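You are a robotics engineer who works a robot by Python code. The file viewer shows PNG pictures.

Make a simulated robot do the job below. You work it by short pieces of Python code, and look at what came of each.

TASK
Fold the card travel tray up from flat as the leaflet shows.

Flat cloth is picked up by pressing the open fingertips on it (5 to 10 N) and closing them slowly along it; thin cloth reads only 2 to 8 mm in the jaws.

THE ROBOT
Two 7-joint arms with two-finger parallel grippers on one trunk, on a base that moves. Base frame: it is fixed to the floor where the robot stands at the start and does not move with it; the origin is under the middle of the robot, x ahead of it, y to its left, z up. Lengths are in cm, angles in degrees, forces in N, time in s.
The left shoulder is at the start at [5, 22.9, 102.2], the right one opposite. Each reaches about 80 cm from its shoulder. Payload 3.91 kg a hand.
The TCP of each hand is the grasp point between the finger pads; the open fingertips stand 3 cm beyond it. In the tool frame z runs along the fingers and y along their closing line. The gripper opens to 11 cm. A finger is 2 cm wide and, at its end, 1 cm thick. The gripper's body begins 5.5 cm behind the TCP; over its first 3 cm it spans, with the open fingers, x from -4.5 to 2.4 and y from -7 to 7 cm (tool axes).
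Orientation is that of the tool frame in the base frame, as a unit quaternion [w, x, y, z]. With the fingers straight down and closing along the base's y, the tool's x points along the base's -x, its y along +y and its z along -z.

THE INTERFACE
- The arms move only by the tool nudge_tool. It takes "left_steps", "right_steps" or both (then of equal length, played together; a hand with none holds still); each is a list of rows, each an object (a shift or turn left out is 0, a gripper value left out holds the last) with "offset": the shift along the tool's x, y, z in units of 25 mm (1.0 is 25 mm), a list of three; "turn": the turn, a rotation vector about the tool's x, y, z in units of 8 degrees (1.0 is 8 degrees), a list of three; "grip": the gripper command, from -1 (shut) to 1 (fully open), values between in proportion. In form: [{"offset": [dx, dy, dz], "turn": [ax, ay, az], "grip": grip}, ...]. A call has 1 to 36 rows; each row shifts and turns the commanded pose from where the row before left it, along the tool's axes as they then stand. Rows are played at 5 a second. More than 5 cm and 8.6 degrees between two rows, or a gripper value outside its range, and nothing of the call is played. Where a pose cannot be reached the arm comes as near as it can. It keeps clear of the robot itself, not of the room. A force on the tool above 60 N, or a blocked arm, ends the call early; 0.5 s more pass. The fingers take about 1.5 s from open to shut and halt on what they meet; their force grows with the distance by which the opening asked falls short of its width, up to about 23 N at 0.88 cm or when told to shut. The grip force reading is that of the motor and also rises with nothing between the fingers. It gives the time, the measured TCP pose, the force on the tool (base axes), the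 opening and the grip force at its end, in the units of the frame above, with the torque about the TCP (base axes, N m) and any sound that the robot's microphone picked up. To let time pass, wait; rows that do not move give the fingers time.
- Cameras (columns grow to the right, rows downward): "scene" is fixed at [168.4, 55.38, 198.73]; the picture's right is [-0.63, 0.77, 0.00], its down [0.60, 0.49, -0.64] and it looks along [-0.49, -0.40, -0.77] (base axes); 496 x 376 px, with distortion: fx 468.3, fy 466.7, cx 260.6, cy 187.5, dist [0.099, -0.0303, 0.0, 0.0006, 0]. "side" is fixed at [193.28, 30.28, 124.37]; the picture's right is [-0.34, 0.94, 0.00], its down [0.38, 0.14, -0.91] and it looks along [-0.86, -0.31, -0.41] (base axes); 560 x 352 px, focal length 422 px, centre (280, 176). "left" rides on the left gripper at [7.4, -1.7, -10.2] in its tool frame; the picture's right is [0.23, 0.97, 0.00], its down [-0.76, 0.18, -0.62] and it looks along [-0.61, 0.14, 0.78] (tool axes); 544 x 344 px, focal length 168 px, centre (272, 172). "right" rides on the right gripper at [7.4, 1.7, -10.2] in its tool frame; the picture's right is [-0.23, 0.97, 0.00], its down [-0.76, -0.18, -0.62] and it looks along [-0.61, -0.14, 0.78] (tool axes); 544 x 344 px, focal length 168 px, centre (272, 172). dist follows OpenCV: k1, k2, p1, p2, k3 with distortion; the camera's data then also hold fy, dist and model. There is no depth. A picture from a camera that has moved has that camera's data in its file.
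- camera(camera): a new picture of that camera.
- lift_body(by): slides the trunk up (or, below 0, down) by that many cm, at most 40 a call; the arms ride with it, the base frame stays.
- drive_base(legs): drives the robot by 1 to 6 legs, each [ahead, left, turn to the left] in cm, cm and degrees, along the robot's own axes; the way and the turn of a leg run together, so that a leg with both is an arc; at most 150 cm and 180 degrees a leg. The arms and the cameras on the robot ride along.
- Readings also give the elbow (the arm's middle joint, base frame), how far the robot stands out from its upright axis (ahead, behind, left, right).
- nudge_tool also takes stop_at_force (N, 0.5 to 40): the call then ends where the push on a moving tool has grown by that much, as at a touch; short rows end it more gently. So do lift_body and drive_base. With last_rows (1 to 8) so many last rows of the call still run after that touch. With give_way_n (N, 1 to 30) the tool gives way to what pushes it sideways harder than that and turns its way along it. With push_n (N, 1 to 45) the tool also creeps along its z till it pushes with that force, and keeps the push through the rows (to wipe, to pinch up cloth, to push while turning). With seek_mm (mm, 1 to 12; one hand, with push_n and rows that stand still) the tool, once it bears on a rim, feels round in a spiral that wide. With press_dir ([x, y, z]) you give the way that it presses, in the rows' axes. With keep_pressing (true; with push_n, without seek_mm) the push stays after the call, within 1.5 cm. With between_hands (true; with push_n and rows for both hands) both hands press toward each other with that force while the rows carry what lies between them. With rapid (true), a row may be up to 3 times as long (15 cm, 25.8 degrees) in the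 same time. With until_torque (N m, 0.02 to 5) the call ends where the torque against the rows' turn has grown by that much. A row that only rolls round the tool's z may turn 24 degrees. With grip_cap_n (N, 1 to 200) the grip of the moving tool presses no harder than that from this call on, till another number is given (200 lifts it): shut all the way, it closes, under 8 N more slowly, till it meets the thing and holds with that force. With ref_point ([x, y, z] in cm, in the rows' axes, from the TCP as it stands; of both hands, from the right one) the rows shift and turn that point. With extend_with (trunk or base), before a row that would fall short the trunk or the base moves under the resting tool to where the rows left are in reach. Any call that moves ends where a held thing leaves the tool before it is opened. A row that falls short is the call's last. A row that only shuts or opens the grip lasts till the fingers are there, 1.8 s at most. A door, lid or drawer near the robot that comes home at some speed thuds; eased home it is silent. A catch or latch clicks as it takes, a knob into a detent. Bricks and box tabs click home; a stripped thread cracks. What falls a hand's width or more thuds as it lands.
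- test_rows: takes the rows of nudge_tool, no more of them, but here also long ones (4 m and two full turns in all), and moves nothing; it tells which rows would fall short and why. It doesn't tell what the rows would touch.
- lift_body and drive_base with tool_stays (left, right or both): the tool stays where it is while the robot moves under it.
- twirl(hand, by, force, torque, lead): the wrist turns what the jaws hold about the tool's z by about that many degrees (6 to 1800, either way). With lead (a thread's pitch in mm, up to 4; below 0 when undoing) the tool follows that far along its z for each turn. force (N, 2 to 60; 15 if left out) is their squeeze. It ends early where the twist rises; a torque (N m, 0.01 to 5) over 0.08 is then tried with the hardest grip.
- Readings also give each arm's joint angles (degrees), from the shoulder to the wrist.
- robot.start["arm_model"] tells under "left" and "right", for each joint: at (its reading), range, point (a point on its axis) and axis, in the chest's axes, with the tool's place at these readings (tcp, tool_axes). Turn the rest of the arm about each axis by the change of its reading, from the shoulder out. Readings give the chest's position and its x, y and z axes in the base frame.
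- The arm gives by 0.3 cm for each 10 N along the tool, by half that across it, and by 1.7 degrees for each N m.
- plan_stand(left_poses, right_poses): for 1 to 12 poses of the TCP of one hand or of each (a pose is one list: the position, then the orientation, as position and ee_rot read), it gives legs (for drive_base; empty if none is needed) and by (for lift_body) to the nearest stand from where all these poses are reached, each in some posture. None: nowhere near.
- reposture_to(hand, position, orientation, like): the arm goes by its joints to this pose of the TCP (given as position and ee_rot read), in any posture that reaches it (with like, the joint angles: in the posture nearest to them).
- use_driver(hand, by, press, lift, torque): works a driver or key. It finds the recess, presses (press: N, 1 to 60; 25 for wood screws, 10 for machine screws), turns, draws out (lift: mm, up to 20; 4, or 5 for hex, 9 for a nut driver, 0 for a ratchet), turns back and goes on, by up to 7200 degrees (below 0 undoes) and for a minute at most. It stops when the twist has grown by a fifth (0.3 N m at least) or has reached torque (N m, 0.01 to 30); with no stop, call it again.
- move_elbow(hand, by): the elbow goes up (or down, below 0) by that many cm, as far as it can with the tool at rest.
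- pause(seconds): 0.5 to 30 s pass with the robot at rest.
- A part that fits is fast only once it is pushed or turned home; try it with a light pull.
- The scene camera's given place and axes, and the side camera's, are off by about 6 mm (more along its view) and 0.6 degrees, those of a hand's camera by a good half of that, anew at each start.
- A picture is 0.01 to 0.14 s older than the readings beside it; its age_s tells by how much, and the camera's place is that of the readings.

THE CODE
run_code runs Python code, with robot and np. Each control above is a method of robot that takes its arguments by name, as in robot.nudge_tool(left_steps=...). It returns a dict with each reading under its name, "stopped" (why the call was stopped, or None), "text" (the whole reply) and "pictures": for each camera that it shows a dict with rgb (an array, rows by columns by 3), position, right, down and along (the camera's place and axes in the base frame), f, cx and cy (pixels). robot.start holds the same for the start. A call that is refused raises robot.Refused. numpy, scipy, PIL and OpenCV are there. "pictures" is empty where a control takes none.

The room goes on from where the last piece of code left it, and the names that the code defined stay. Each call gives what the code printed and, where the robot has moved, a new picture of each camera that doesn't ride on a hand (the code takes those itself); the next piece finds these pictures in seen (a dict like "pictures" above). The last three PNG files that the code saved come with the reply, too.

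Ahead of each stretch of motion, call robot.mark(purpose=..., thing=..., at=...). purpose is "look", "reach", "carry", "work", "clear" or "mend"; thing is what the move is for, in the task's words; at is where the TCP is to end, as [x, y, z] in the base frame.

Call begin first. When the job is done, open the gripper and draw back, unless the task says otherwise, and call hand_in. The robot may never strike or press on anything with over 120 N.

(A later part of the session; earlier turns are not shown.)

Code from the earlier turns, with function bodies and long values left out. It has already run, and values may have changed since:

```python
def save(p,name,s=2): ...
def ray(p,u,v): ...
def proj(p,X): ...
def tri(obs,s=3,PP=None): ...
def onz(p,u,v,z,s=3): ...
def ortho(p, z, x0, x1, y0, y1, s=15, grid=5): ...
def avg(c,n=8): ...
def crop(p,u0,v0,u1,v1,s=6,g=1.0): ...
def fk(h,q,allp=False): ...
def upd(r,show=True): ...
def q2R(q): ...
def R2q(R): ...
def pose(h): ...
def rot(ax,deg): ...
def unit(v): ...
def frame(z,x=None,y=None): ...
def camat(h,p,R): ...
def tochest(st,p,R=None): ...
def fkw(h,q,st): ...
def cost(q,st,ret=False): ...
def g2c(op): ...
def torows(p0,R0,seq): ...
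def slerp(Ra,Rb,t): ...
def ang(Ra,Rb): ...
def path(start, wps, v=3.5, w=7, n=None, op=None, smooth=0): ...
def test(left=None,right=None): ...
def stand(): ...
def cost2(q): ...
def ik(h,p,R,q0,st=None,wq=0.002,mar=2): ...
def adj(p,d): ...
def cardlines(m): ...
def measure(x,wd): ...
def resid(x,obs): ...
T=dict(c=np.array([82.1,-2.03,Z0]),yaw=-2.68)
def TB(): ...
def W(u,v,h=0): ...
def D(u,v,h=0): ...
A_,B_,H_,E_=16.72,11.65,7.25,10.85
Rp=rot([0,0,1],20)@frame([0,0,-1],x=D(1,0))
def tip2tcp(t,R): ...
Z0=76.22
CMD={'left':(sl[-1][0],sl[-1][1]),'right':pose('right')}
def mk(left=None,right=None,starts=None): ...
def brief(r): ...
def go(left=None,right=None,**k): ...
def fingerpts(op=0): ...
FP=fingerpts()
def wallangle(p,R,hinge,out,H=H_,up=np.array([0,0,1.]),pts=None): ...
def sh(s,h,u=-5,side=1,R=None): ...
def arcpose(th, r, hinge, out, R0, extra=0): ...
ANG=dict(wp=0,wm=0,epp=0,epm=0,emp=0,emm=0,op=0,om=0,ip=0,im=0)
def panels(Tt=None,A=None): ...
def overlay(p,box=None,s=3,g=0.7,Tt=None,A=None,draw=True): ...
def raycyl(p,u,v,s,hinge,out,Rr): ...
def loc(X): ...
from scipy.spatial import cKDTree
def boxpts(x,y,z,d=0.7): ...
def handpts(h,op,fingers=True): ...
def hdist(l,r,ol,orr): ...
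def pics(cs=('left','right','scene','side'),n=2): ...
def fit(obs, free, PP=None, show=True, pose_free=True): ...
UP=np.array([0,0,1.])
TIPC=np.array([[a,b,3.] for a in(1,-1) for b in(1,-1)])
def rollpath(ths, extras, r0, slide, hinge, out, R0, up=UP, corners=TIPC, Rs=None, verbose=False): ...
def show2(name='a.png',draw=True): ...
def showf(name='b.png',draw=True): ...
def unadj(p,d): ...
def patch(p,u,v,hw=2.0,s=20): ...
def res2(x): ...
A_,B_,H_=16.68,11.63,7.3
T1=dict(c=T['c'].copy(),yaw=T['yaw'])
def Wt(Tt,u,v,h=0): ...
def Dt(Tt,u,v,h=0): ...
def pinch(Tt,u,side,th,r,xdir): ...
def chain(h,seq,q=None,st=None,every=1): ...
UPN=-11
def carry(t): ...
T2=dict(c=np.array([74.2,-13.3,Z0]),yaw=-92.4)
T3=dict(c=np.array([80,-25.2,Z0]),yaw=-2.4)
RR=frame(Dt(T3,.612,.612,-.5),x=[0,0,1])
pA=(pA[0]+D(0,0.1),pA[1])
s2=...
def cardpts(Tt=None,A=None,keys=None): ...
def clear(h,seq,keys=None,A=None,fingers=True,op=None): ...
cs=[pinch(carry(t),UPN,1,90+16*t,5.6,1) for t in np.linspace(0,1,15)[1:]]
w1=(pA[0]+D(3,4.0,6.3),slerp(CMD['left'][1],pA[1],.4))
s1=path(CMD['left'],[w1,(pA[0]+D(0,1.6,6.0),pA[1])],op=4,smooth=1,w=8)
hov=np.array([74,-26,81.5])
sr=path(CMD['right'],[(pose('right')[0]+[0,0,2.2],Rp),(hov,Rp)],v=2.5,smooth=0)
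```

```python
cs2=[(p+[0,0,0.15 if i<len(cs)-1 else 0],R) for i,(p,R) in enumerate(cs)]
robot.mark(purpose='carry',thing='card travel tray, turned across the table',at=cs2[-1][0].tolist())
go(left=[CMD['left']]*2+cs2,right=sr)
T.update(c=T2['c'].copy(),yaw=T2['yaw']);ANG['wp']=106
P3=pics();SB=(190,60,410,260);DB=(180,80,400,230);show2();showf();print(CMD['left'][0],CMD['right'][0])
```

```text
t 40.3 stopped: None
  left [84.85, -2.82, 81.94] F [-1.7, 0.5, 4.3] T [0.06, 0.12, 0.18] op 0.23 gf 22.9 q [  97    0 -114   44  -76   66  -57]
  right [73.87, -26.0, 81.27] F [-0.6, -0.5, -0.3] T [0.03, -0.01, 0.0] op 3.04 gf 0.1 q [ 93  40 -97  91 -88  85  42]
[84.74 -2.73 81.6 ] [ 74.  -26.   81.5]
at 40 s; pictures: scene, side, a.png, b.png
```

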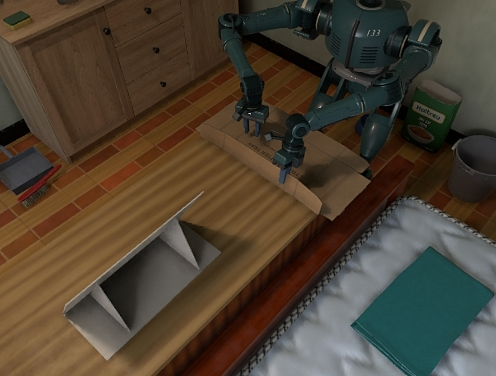

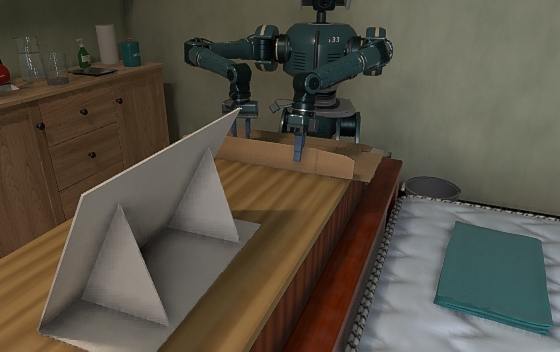

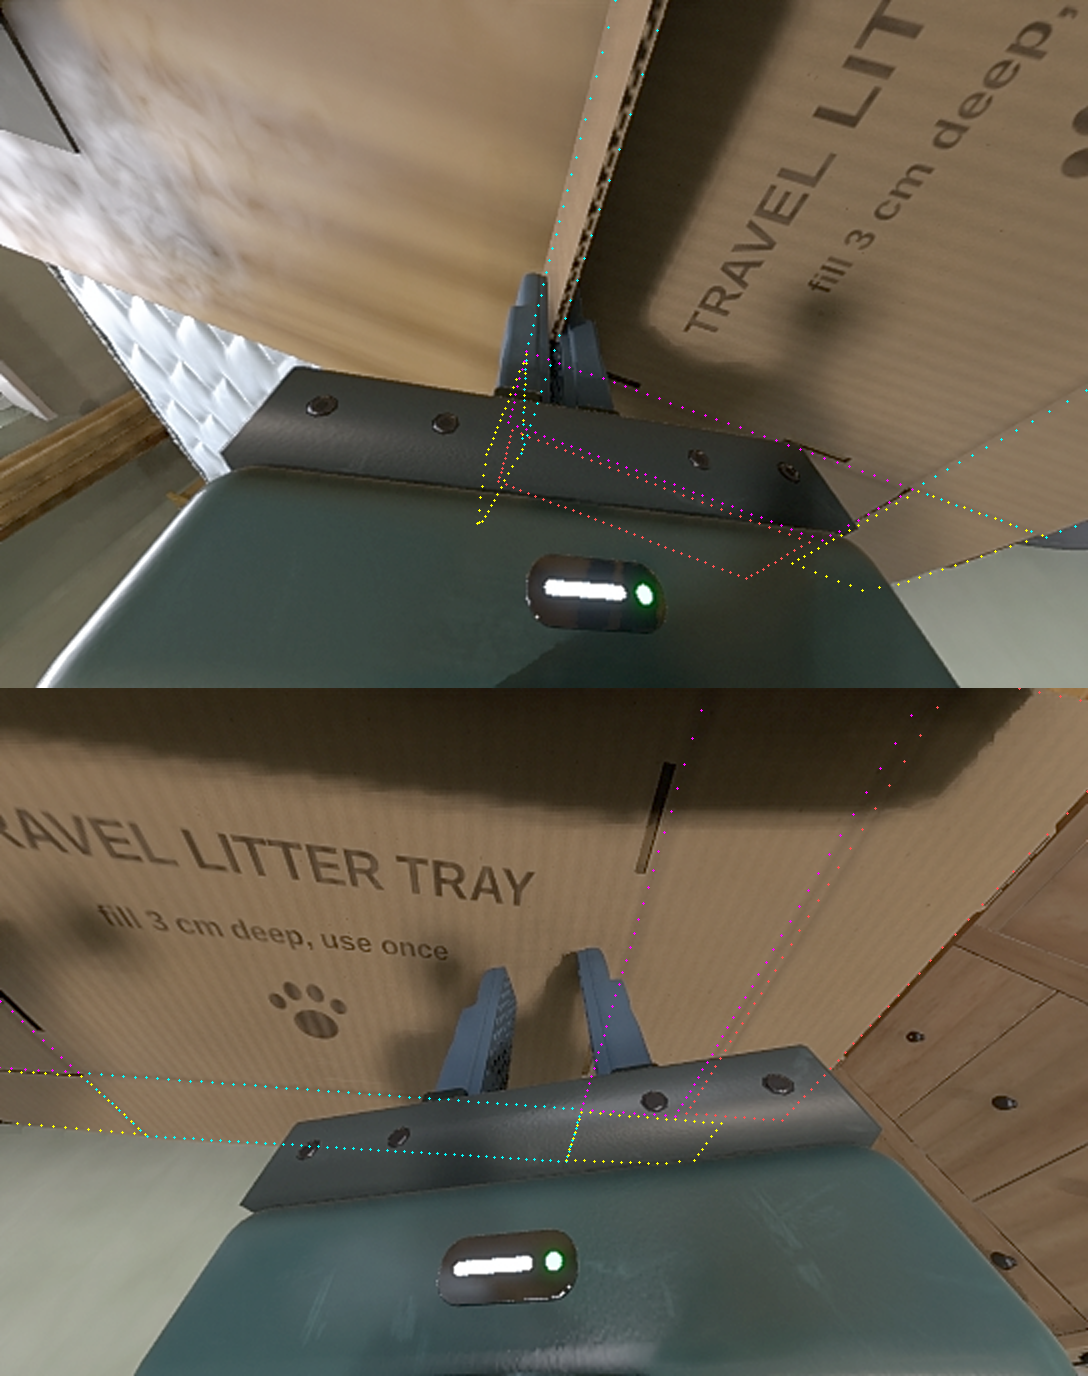

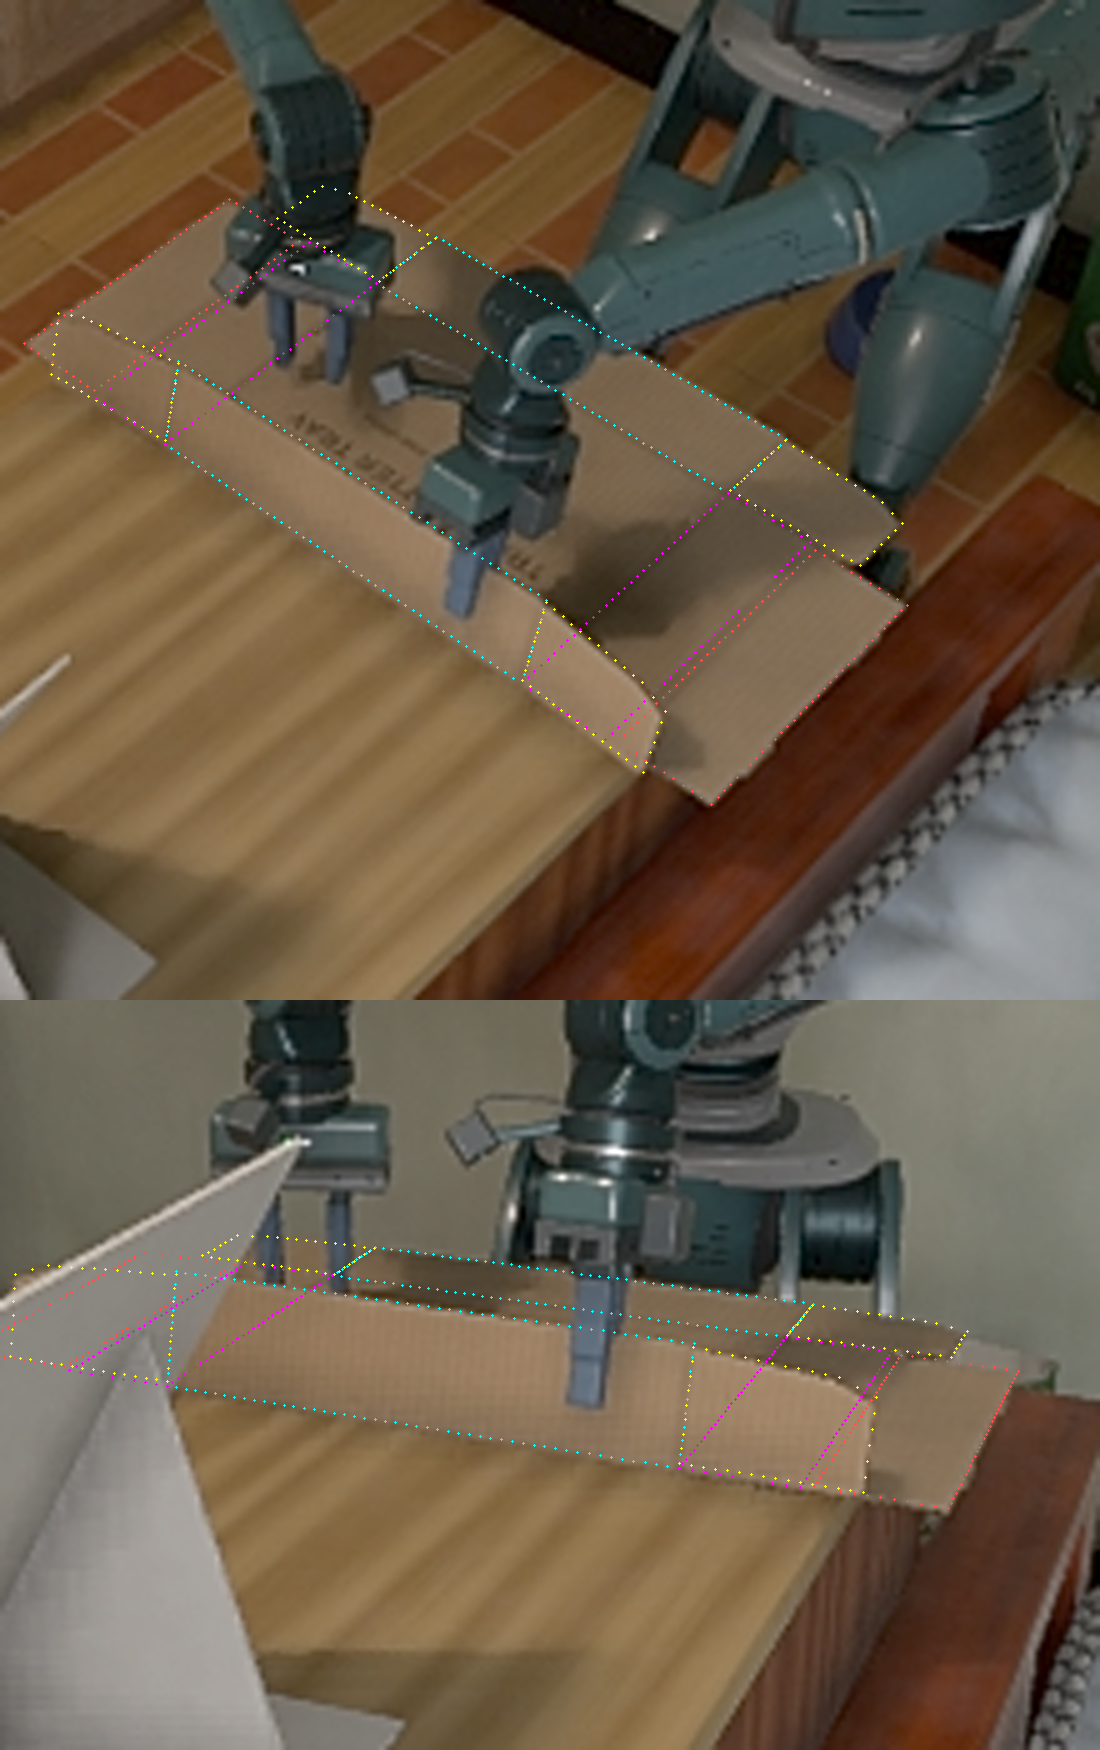

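```python
from scipy.optimize import brentq
T['c']=W(0.1,0.1);H_=7.2
TH=0.28
def wallangle(p,R,hinge,out,H=None,up=UP,pts=None):
    H=H or H_
    X=(FP if pts is None else pts)@R.T+p-hinge;s=X@out;h=X@up+TH/2;r=np.hypot(s,h);m=r<=H
    if not m.any(): return (-99,0,round(float(s.min()),2))
    a=np.degrees(np.arctan2(h,s)+TH/2/r);a[a<-90]+=360;a[~m]=-999;i=a.argmax();return round(float(a[i]),1),round(float(r[i]),2),round(float(s.min()),2)
def cornerpath(phis,rs,Rs,hinge,out,c):
    res=[]
    for ph,r_,R in zip(phis,rs,Rs):
        t=np.radians(ph);res.append((hinge-TH/2*UP+r_*(out*np.cos(t)+UP*np.sin(t))-R@c,R))
    return res
pr=(W(7,2.8,3),Rp);hg=W(3,-B_);out=D(0,-1);ax=np.cross(out,UP)
print('press vs left now',hdist(pose('left'),pr,8.5,3))
for a,b in[(.68,.54)]:
  for roll in(-60,-30,0,30,60):
    R0=frame(D(a,b,-.5),x=[0,0,1])@rot([0,0,1],roll)
    n=out*np.sin(1.3)-UP*np.cos(1.3);c=TIPC[np.argmin(TIPC@R0.T@n)]
    ph=[-10,-20,-8,8,24,40,56,72,88,104,120,134];rs=[8.2,5.6,5.3,5.3,5.6,6,6.3,6.3,6.2,6.1,6,5.9];ex=[0]*7+[2,6,11,16,20]
    sq=cornerpath(ph,rs,[rot(ax,e)@R0 for e in ex],hg,out,c)
    print(a,roll,'x_tool',(TB().T@R0[:,0]),c)
    print('  fing',[wallangle(*e,hg,out)[:2] for e in sq]);print('  body',[wallangle(*e,hg,out,H=8,pts=handpts('left',0,False))[0] for e in sq]);print('  hh',[hdist(e,pr,0,3) for e in sq[-3:]])
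    test(left=[(CMD['left'][0]+[-2,0,7],CMD['left'][1]),(sq[0][0]+[6,2,10],R0),(sq[0][0]+[0,0,3],R0)]+sq,right=[pr])
```

```text
press vs left now 2.99
0.68 -60 x_tool [-0.34  0.83  0.43] [1. 1. 3.]
  fing [(-99, 0), (2.1, 7.15), (11.1, 7.19), (18.9, 7.15), (29.3, 7.15), (41.6, 7.17), (57.3, 6.3), (73.3, 6.3), (90.1, 4.68), (109.7, 4.63), (129.2, 4.64), (145.9, 4.7)]
  body [-99, 58.6, 60.5, 62.2, 13.2, 25.4, 40.9, 55.6, 69.8, 83.4, 96.2, 111.5]
  hh [8.91, 7.5, 5.73]
every row is in reach
0.68 -30 x_tool [0.03 0.66 0.75] [ 1. -1.  3.]
  fing [(-99, 0), (0.2, 7.18), (9.2, 7.19), (19.0, 7.14), (29.3, 7.15), (41.6, 7.17), (57.3, 6.3), (73.3, 6.3), (89.3, 6.2), (105.3, 6.1), (121.3, 6.0), (135.4, 5.9)]
  body [-99, 26.6, 25.1, 33.2, 42.5, -99, -99, 58.6, 76.4, 93.9, 107.3, 121.7]
  hh [8.91, 7.42, 6.28]
every row is in reach
0.68 0 x_tool [0.39 0.31 0.87] [ 1. -1.  3.]
  fing [(-99, 0), (2.6, 7.18), (11.2, 7.16), (21.0, 7.16), (29.3, 7.15), (41.6, 7.17), (57.3, 6.3), (73.3, 6.3), (89.3, 6.2), (105.3, 6.1), (121.3, 6.0), (137.9, 4.07)]
  body [-99, 39.3, 46.3, 53.9, 49.9, 48.2, 56.6, 69.8, 83.4, 99.1, 112.4, 124.0]
  hh [8.91, 7.3, 5.82]
every row is in reach
0.68 30 x_tool [ 0.65 -0.12  0.75] [ 1. -1.  3.]
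  fing [(-99, 0), (4.1, 7.16), (12.8, 7.18), (22.3, 7.13), (29.3, 7.15), (41.6, 7.17), (57.3, 6.3), (73.3, 6.3), (90.1, 4.68), (109.7, 4.63), (129.2, 4.64), (145.9, 4.7)]
  body [22.6, 51.0, 52.8, 54.0, 57.9, -99, -99, -99, 70.0, 83.7, 96.8, 109.1]
  hh [8.27, 6.85, 5.84]
every row is in reach
0.68 60 x_tool [ 0.73 -0.52  0.43] [-1. -1.  3.]
  fing [(-99, 0), (4.9, 7.19), (13.2, 7.16), (22.9, 7.19), (29.3, 7.15), (41.6, 7.17), (57.3, 6.3), (73.3, 6.3), (89.3, 6.2), (105.3, 6.1), (121.3, 6.0), (135.4, 5.9)]
  body [-99, 46.4, 25.0, -99, -99, -99, -99, -99, -99, 69.0, 89.1, 106.7]
  hh [7.89, 5.83, 4.22]
every row is in reach
at 40 s; pictures: scene, side
```

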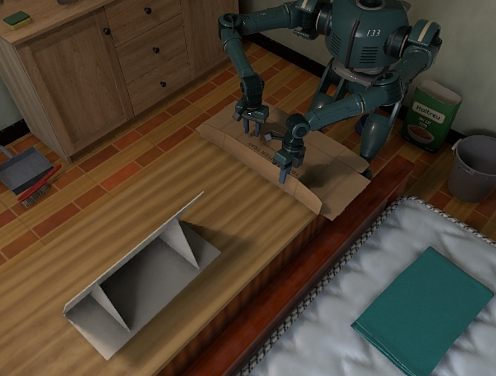

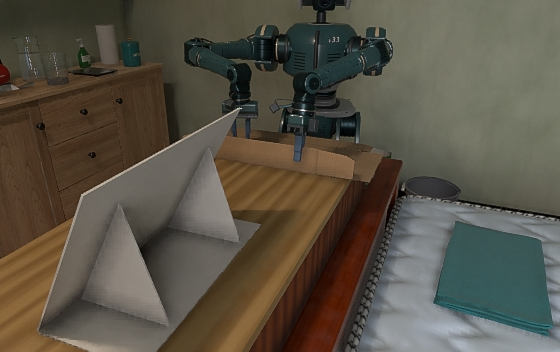

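```python
R0=frame(D(.68,.54,-.5),x=[0,0,1])@rot([0,0,1],60);c=np.array([-1,-1,3.])
robot.mark(purpose='reach',thing='floor of the card tray, to hold it down',at=pr[0].tolist())
CMD['right']=pose('right')
go(right=[(W(10,1.3,4.8),Rp),(W(7.5,2.6,4.0),Rp),(W(7,2.8,3.4),Rp),(W(7,2.8,3.1),Rp)])
go(right=[CMD['right']]*2,push_n=25,keep_pressing=True)
CMD['left']=pose('left');p,R=CMD['left']
st0=cornerpath([-5],[9.2],[R0],hg,out,c)[0]
s1=[(p,R,8.5),(p-R[:,2]*2,R,8.5),(p-R[:,2]*5.5,R,8.5)]
s2=path(s1[-1],[(np.array([67,-6,90.5]),slerp(R,R0,.55)),(st0[0]+[1,1,5],R0),st0],op=0,smooth=2,w=8,v=4)
s2[0][2]=8.5
ANG['wp']=76
print(clear('left',s1+s2));print([hdist(e,pose('right'),e[2],3) for e in s1+s2])
r=test(left=s1+s2)
if 'every row' in r['text']:
    robot.mark(purpose='reach',thing='second long wall of the card tray',at=st0[0].tolist())
    go(left=s1+s2)
    P3=pics();show2();showf();print(CMD['left'][0])
```

```text
t 41.5 stopped: None
  left [84.85, -2.85, 81.93] F [-0.3, -0.4, 2.9] T [0.04, 0.13, 0.12] op 0.23 gf 22.9 q [  97    0 -114   44  -76   66  -57]
  right [76.84, -20.41, 79.36] F [-2.1, 0.1, 4.1] T [0.07, 0.06, -0.04] op 3.06 gf 0.3 q [ 90  28 -97  78 -88  83  40]
t 42.2 stopped: None
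  left [84.81, -2.85, 81.92] F [2.9, -0.8, 0.8] T [0.0, -0.02, 0.09] op 0.23 gf 23.4 q [  97    0 -114   45  -76   65  -57]
  right [76.83, -20.42, 79.35] F [-5.0, -2.9, 22.1] T [-0.04, 0.19, 0.02] op 3.06 gf 0.4 q [ 90  28 -97  77 -89  83  40]
  >> left_mean force: [1.19, -0.21, 2.05]
  >> right_mean force: [-3.41, -1.49, 14.52]
[0.7, 0.7, 2.3, 4.3, 9.2, 9.8, 10.2, 9.7, 8.5, 6.9, 5.2, 3.2, 2.0, 2.2]
[2.8, 2.79, 3.23, 3.1, 4.53, 6.17, 6.71, 7.2, 8.62, 11.0, 13.55, 16.32, 17.97, 19.38]
every row is in reach
t 46.9 stopped: None
  left [50.96, -13.95, 76.47] F [0.2, 0.1, 0.0] T [0.0, 0.0, -0.05] op 0.0 gf 16.9 q [  19   33  -64  136 -164   52  -42]
  right [76.84, -20.41, 79.34] F [-3.8, -4.0, 24.5] T [-0.06, 0.18, 0.04] op 3.06 gf 0.6 q [ 90  28 -97  77 -89  83  40]
[ 50.65 -14.09  76.46]
at 47 s; pictures: scene, side, a.png, b.png
```

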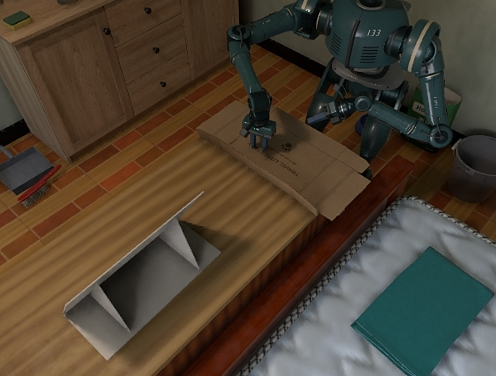

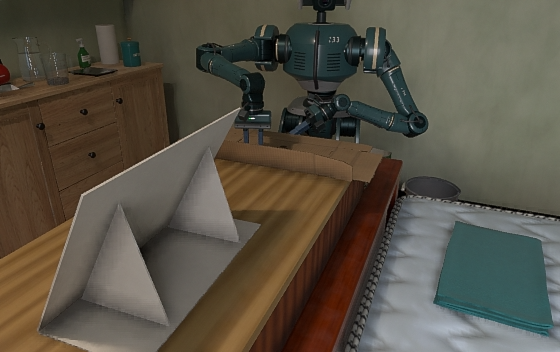

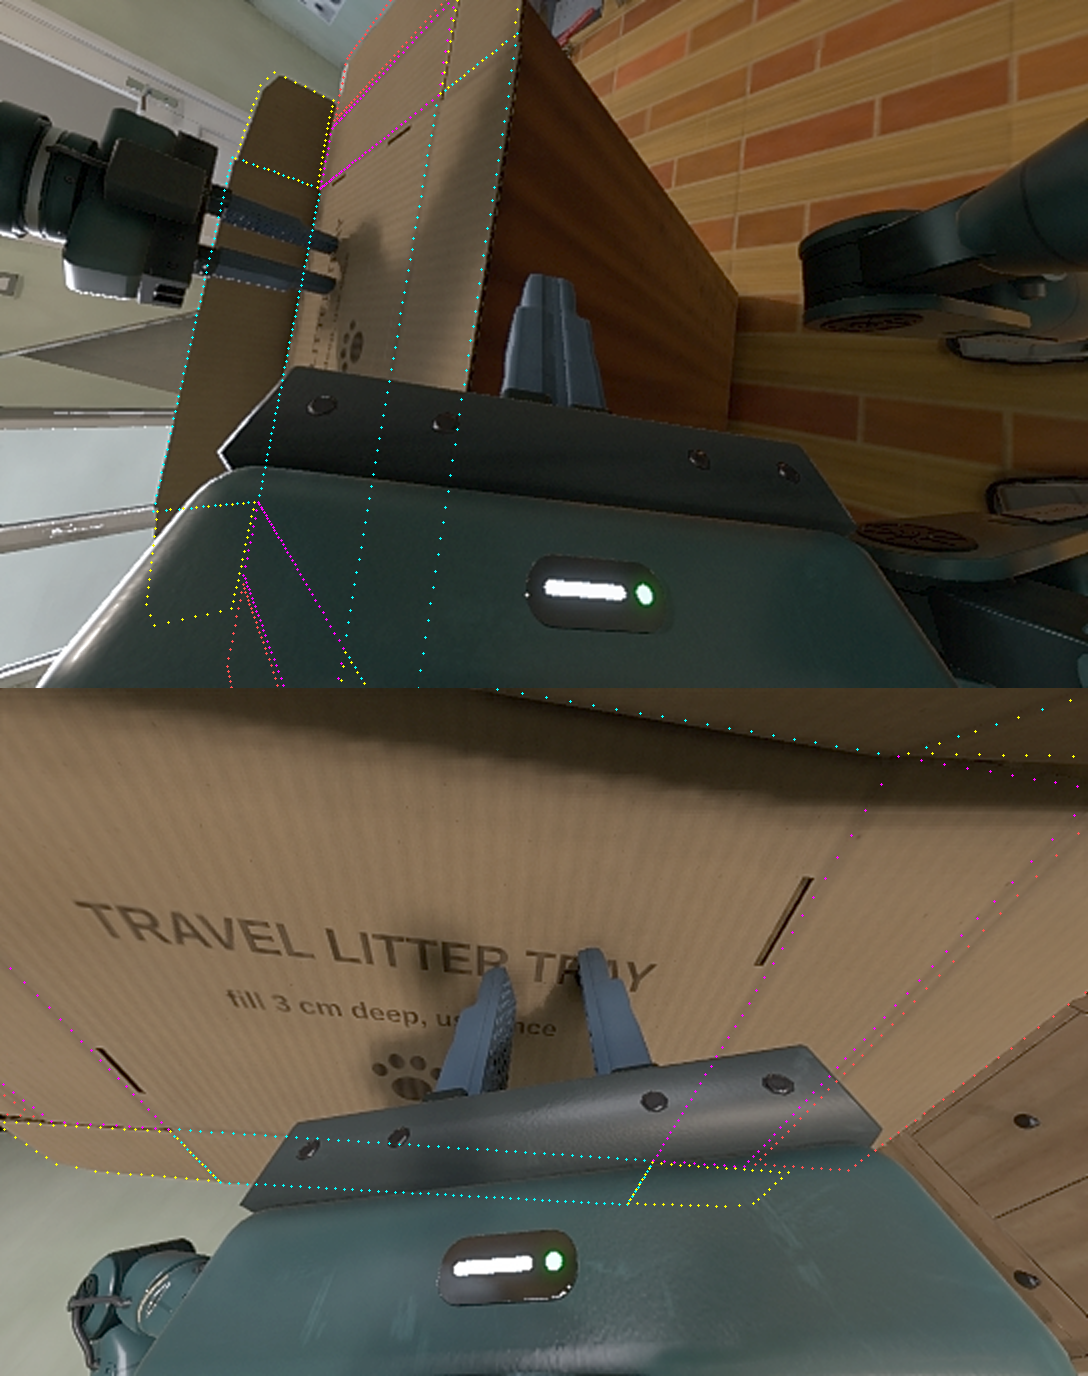

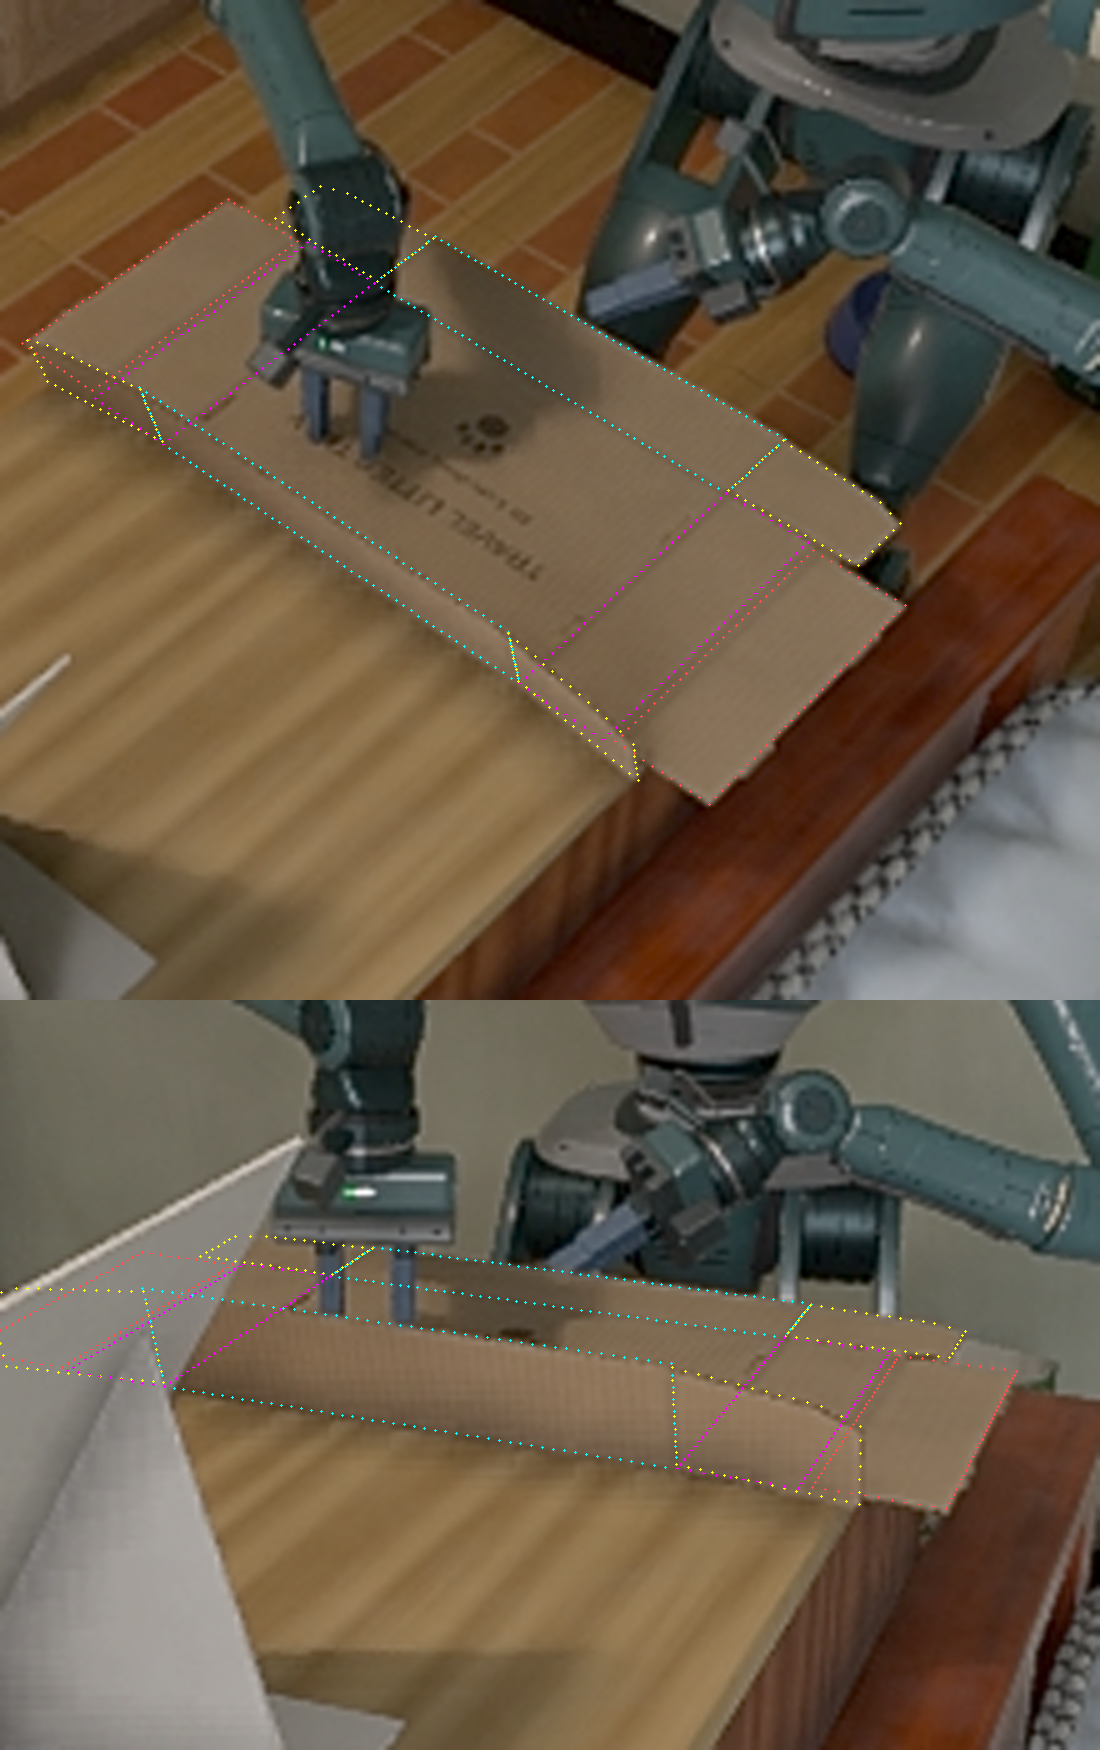

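```python
T['c']=W(-0.05,-0.15);hg=W(3,-B_)
ph=[-17,-24,-14,-1,12,25,38,51,63,75,87,99,110,121,131,140,146]
rs=[7.6,5.9,5.4,5.3,5.4,5.7,6.1,6.5,6.6,6.55,6.45,6.35,6.25,6.2,6.15,6.1,6.05]
ex=[0]*9+[2,5,9,13,17,21,24,26]
sq=cornerpath(ph,rs,[rot(ax,e)@R0 for e in ex],hg,out,c)
print([wallangle(*e,hg,out) for e in sq])
print([clear('left',[e],keys=['wm','emm','epm'],A=dict(ANG,wm=max(0,wallangle(*e,hg,out)[0])),fingers=False)[0] for e in sq]);print([hdist(e,pose('right'),0,3) for e in sq[-4:]])
r=test(left=sq)
if 'every row' in r['text']:
    robot.mark(purpose='work',thing='second long wall of the card tray',at=sq[-1][0].tolist())
    go(left=sq+[sq[-1]]*5)
    P3=pics();ANG['wm']=wallangle(*pose('left'),hg,out)[0];print(ANG['wm']);show2();showf()
```

```text
[(-99, 0, 7.27), (0.2, 7.2, 5.39), (9.4, 7.17, 5.24), (17.2, 7.17, 5.3), (21.3, 7.18, 5.28), (29.9, 7.18, 5.17), (39.8, 7.2, 4.81), (52.2, 6.5, 4.09), (64.2, 6.6, 3.0), (76.2, 6.55, 1.7), (88.2, 6.45, 0.34), (100.3, 6.35, -0.99), (111.3, 6.25, -2.14), (122.3, 6.2, -3.19), (132.3, 6.15, -4.03), (141.3, 6.1, -4.67), (147.3, 6.05, -5.02)]
[2.4, 0.9, 0.8, 1.2, 1.7, 2.2, 2.7, 3.1, 3.3, 3.3, 3.3, 3.3, 3.4, 3.4, 3.5, 3.6, 3.7]
[5.62, 4.22, 3.25, 2.75]
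every row is in reach
t 51.5 stopped: None
  left [65.36, -14.78, 82.54] F [-1.6, -0.1, 9.9] T [-0.13, -0.15, -0.03] op 0.0 gf 16.9 q [  48   18  -53  106 -116   69  -45]
  right [76.88, -20.39, 79.34] F [-1.4, -2.7, 24.6] T [-0.11, 0.08, -0.17] op 3.06 gf 0.3 q [ 90  28 -97  77 -89  83  40]
  >> left_mean force: [-1.7, -0.14, 9.5]
  >> right_mean force: [-1.43, -2.61, 24.11]
140.7
at 52 s; pictures: scene, side, a.png, b.png
```

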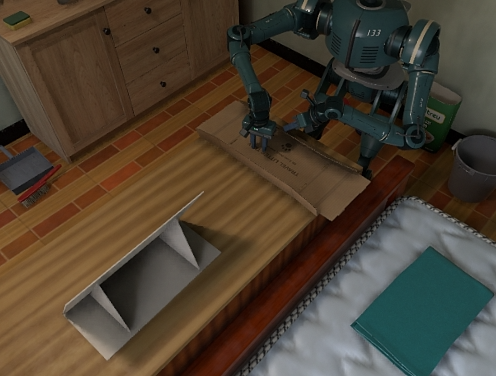

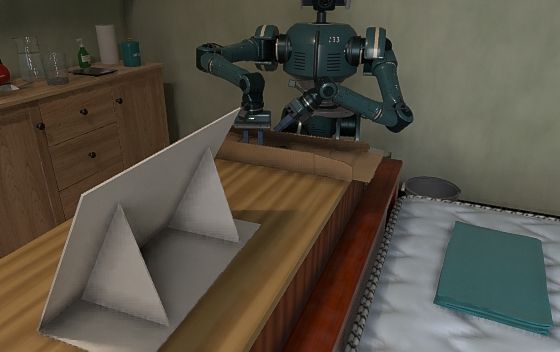

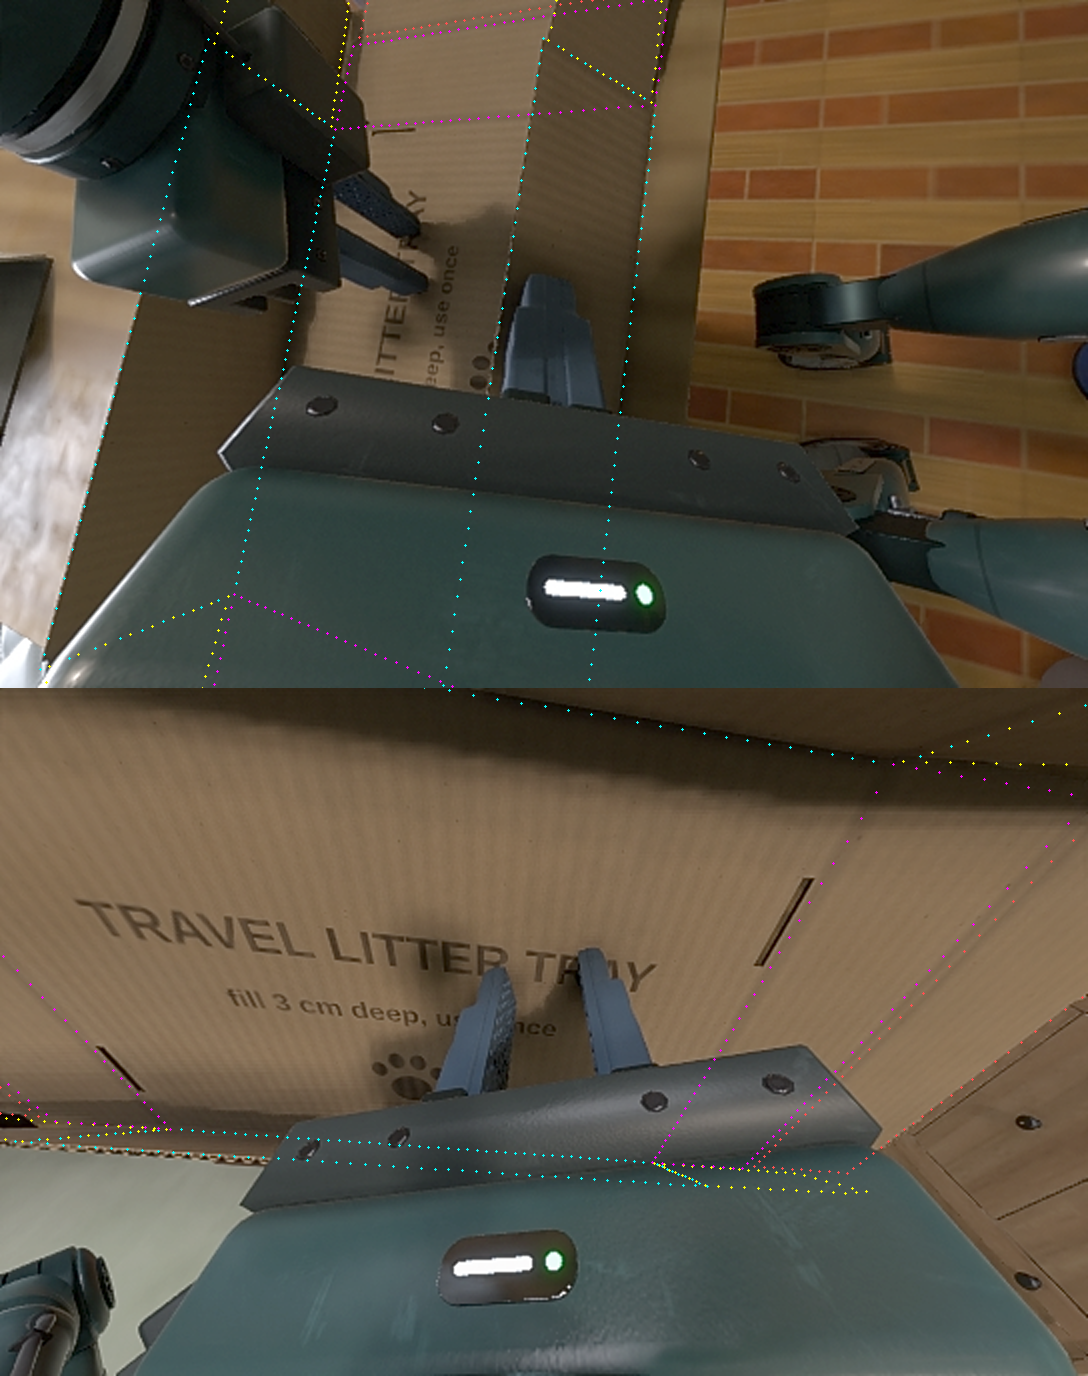

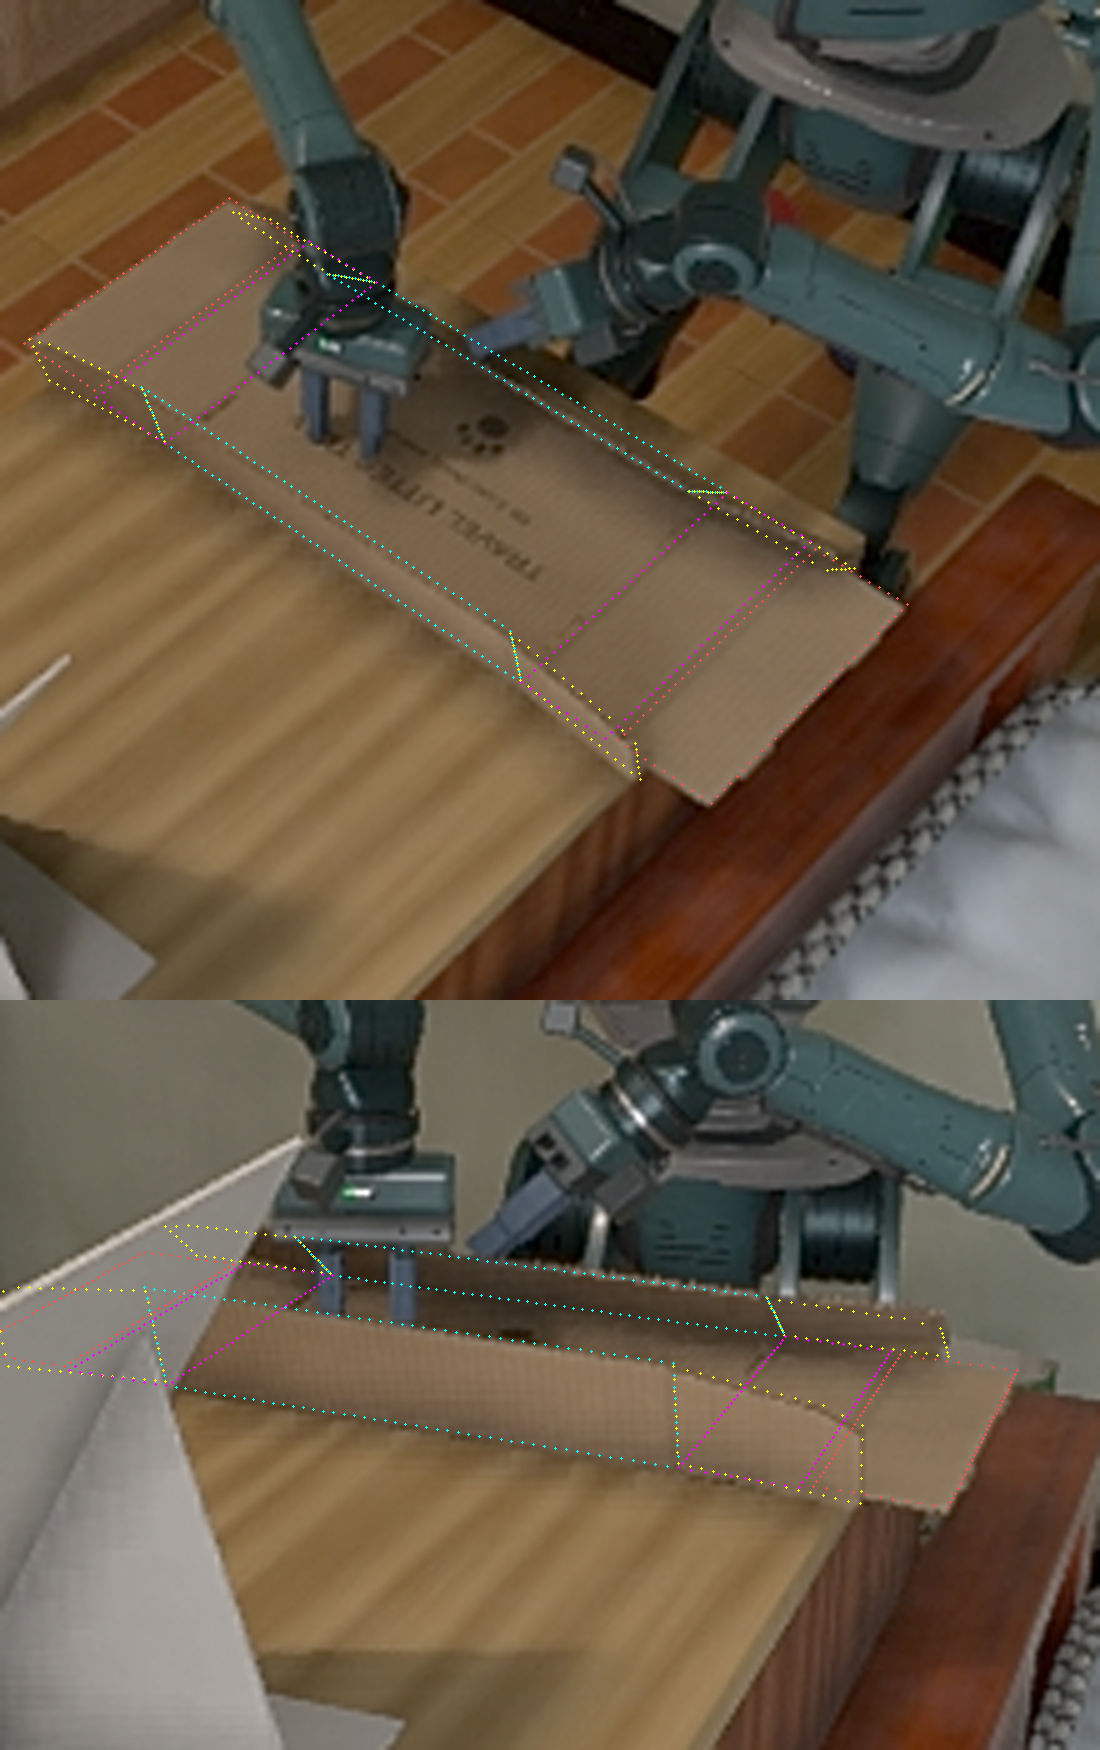

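```python
for i in range(2):
    r=upd(robot.pause(seconds=1.5),False);print(r['left_mean force'],r['left_position'],r['left_ft_torque'])
```

```text
[-1.12, -0.4, 9.11] [65.36, -14.78, 82.53] [-0.18, -0.15, -0.03]
[-1.14, -0.32, 8.8] [65.36, -14.78, 82.52] [-0.14, -0.18, -0.05]
at 55 s; pictures: scene, side
```

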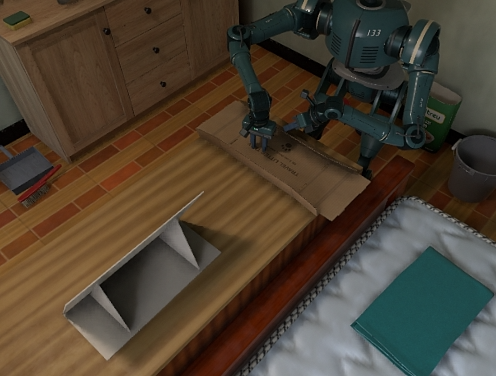

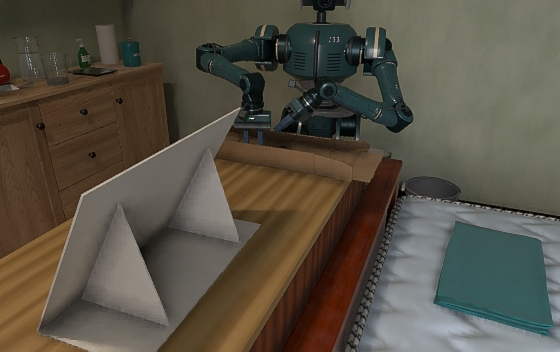

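```python
def earframe(e,s):
    t=np.radians(ANG['w'+('p' if s>0 else 'm')]);d=D(0,s*np.cos(t),np.sin(t));n=D(0,-s*np.sin(t),np.cos(t));return W(e*A_,s*B_),D(e,0),n,d
def earangle(p,R,e,s,pts=None):
    o,g,n,d=earframe(e,s);X=(FP if pts is None else pts)@R.T+p-o;a,b,z=X@g,X@n,X@d;r=np.hypot(a,b)
    m=(r<E_)&(z>0.3)&(z<np.interp(r,[0,E_-2.2,E_],[6.9,6.5,5.7]))
    if not m.any(): return (-99,0,0)
    f=np.degrees(np.arctan2(b,a)+TH/2/r);f[f<-100]+=360;f[~m]=-999;i=f.argmax();return round(float(f[i]),1),round(float(r[i]),1),round(float(z[i]),1)
def earpose(f,e,s,R,r=7.3,z=3.0):
    o,g,n,d=earframe(e,s)
    def ps(ph): t=np.radians(ph);return o+r*(g*np.cos(t)+n*np.sin(t))+z*d-3*R[:,2]
    ph=f-12
    for i in range(4): ph+=f-earangle(ps(ph),R,e,s)[0]
    return (ps(ph),R,0)
def earcheck(h,sq,e,s,fs):
    k='e'+('p' if e>0 else 'm')+('p' if s>0 else 'm')
    print('contact',[earangle(q[0],q[1],e,s) for q in sq]);print('body',[clear(h,[q],A=dict(ANG,**{k:max(f,0)}),fingers=False)[0] for q,f in zip(sq,fs)])
    print('others',clear(h,sq,keys=[j for j in panels() if j!=k]))
ANG['wm']=76
Re=frame(D(0.2,0,-1),x=D(1,0))
fs=[-22,-5,12,29,46,63,80,97,112,126,138,146]
se=[earpose(f,-1,-1,Re) for f in fs];earcheck('left',se,-1,-1,fs)
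rel=cornerpath([128,108,88,68],[6.3,6.4,6.5,6.6],[rot(ax,26)@R0]*4,hg,out,c)
rel=[(p+D(-k*0.5,0),R) for k,(p,R) in enumerate(rel)]
tr=path(rel[-1],[(W(-8,-B_-6,7.5),slerp(rel[-1][1],Re,.5)),se[0]],smooth=1,w=8,v=4)
print(clear('left',rel[-1:]+tr));print(hdist(se[-1],pose('right'),0,3))
full=rel+tr+se[1:];print(len(full));r=test(left=full)
```

```text
contact [(-22.0, 7.4, 6.6), (-5.0, 8.4, 6.5), (12.0, 7.1, 6.6), (29.0, 7.9, 6.5), (46.0, 8.6, 6.5), (63.0, 7.6, 2.9), (80.0, 8.0, 2.9), (97.0, 6.4, 3.4), (112.0, 6.7, 3.4), (126.0, 7.0, 3.4), (138.0, 7.3, 3.4), (146.0, 7.5, 3.4)]
body [3.2, 4.0, 4.3, 4.4, 4.6, 4.8, 5.0, 5.2, 5.3, 5.5, 5.2, 5.1]
others [5.1, 3.5, 2.7, 3.0, 3.6, 4.1, 4.4, 4.5, 4.4, 4.3, 4.1, 4.0]
[1.0, 1.8, 2.3, 2.6, 2.8, 2.8, 2.8, 2.8]
6.65
22
every row is in reach
at 55 s; pictures: scene, side
```

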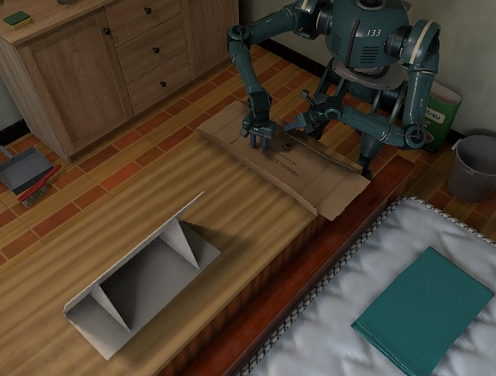

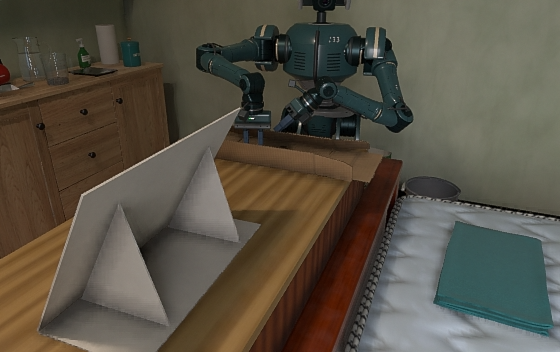

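```python
robot.mark(purpose='reach',thing='near left ear of the card tray',at=se[0][0].tolist())
go(left=rel+tr)
Pa=pics(n=1)
robot.mark(purpose='work',thing='near left ear of the card tray',at=se[-2][0].tolist())
go(left=se[1:-1]+[se[-2]]*3)
P3=Pa;showf('c.png')
P3=pics();ANG['emm']=earangle(*pose('left'),-1,-1)[0];print(ANG['emm'],CMD['left'][0]);show2();showf()
```

```text
t 57.3 stopped: None
  left [57.29, 9.87, 80.62] F [-0.3, -0.2, -0.4] T [0.02, 0.01, 0.03] op 0.0 gf 16.3 q [ 53  49 -50 118 -99 100 -41]
  right [76.89, -20.39, 79.34] F [-1.5, -1.8, 25.1] T [-0.16, 0.1, -0.14] op 3.06 gf 0.7 q [ 90  28 -97  77 -89  83  40]
t 59.9 stopped: None
  left [67.92, -0.02, 83.44] F [0.2, 0.4, 0.3] T [0.03, -0.02, -0.02] op 0.0 gf 16.4 q [  70   25  -62   91 -101  100  -40]
  right [76.89, -20.39, 79.34] F [-2.6, -2.1, 24.5] T [-0.13, 0.07, -0.16] op 3.06 gf 0.1 q [ 90  28 -97  77 -89  83  40]
  >> left_mean force: [-0.05, 0.73, -0.32]
  >> right_mean force: [-2.46, -2.99, 24.75]
138.3 [68.05 -0.13 83.5 ]
at 60 s; pictures: scene, side, c.png, a.png, b.png
```

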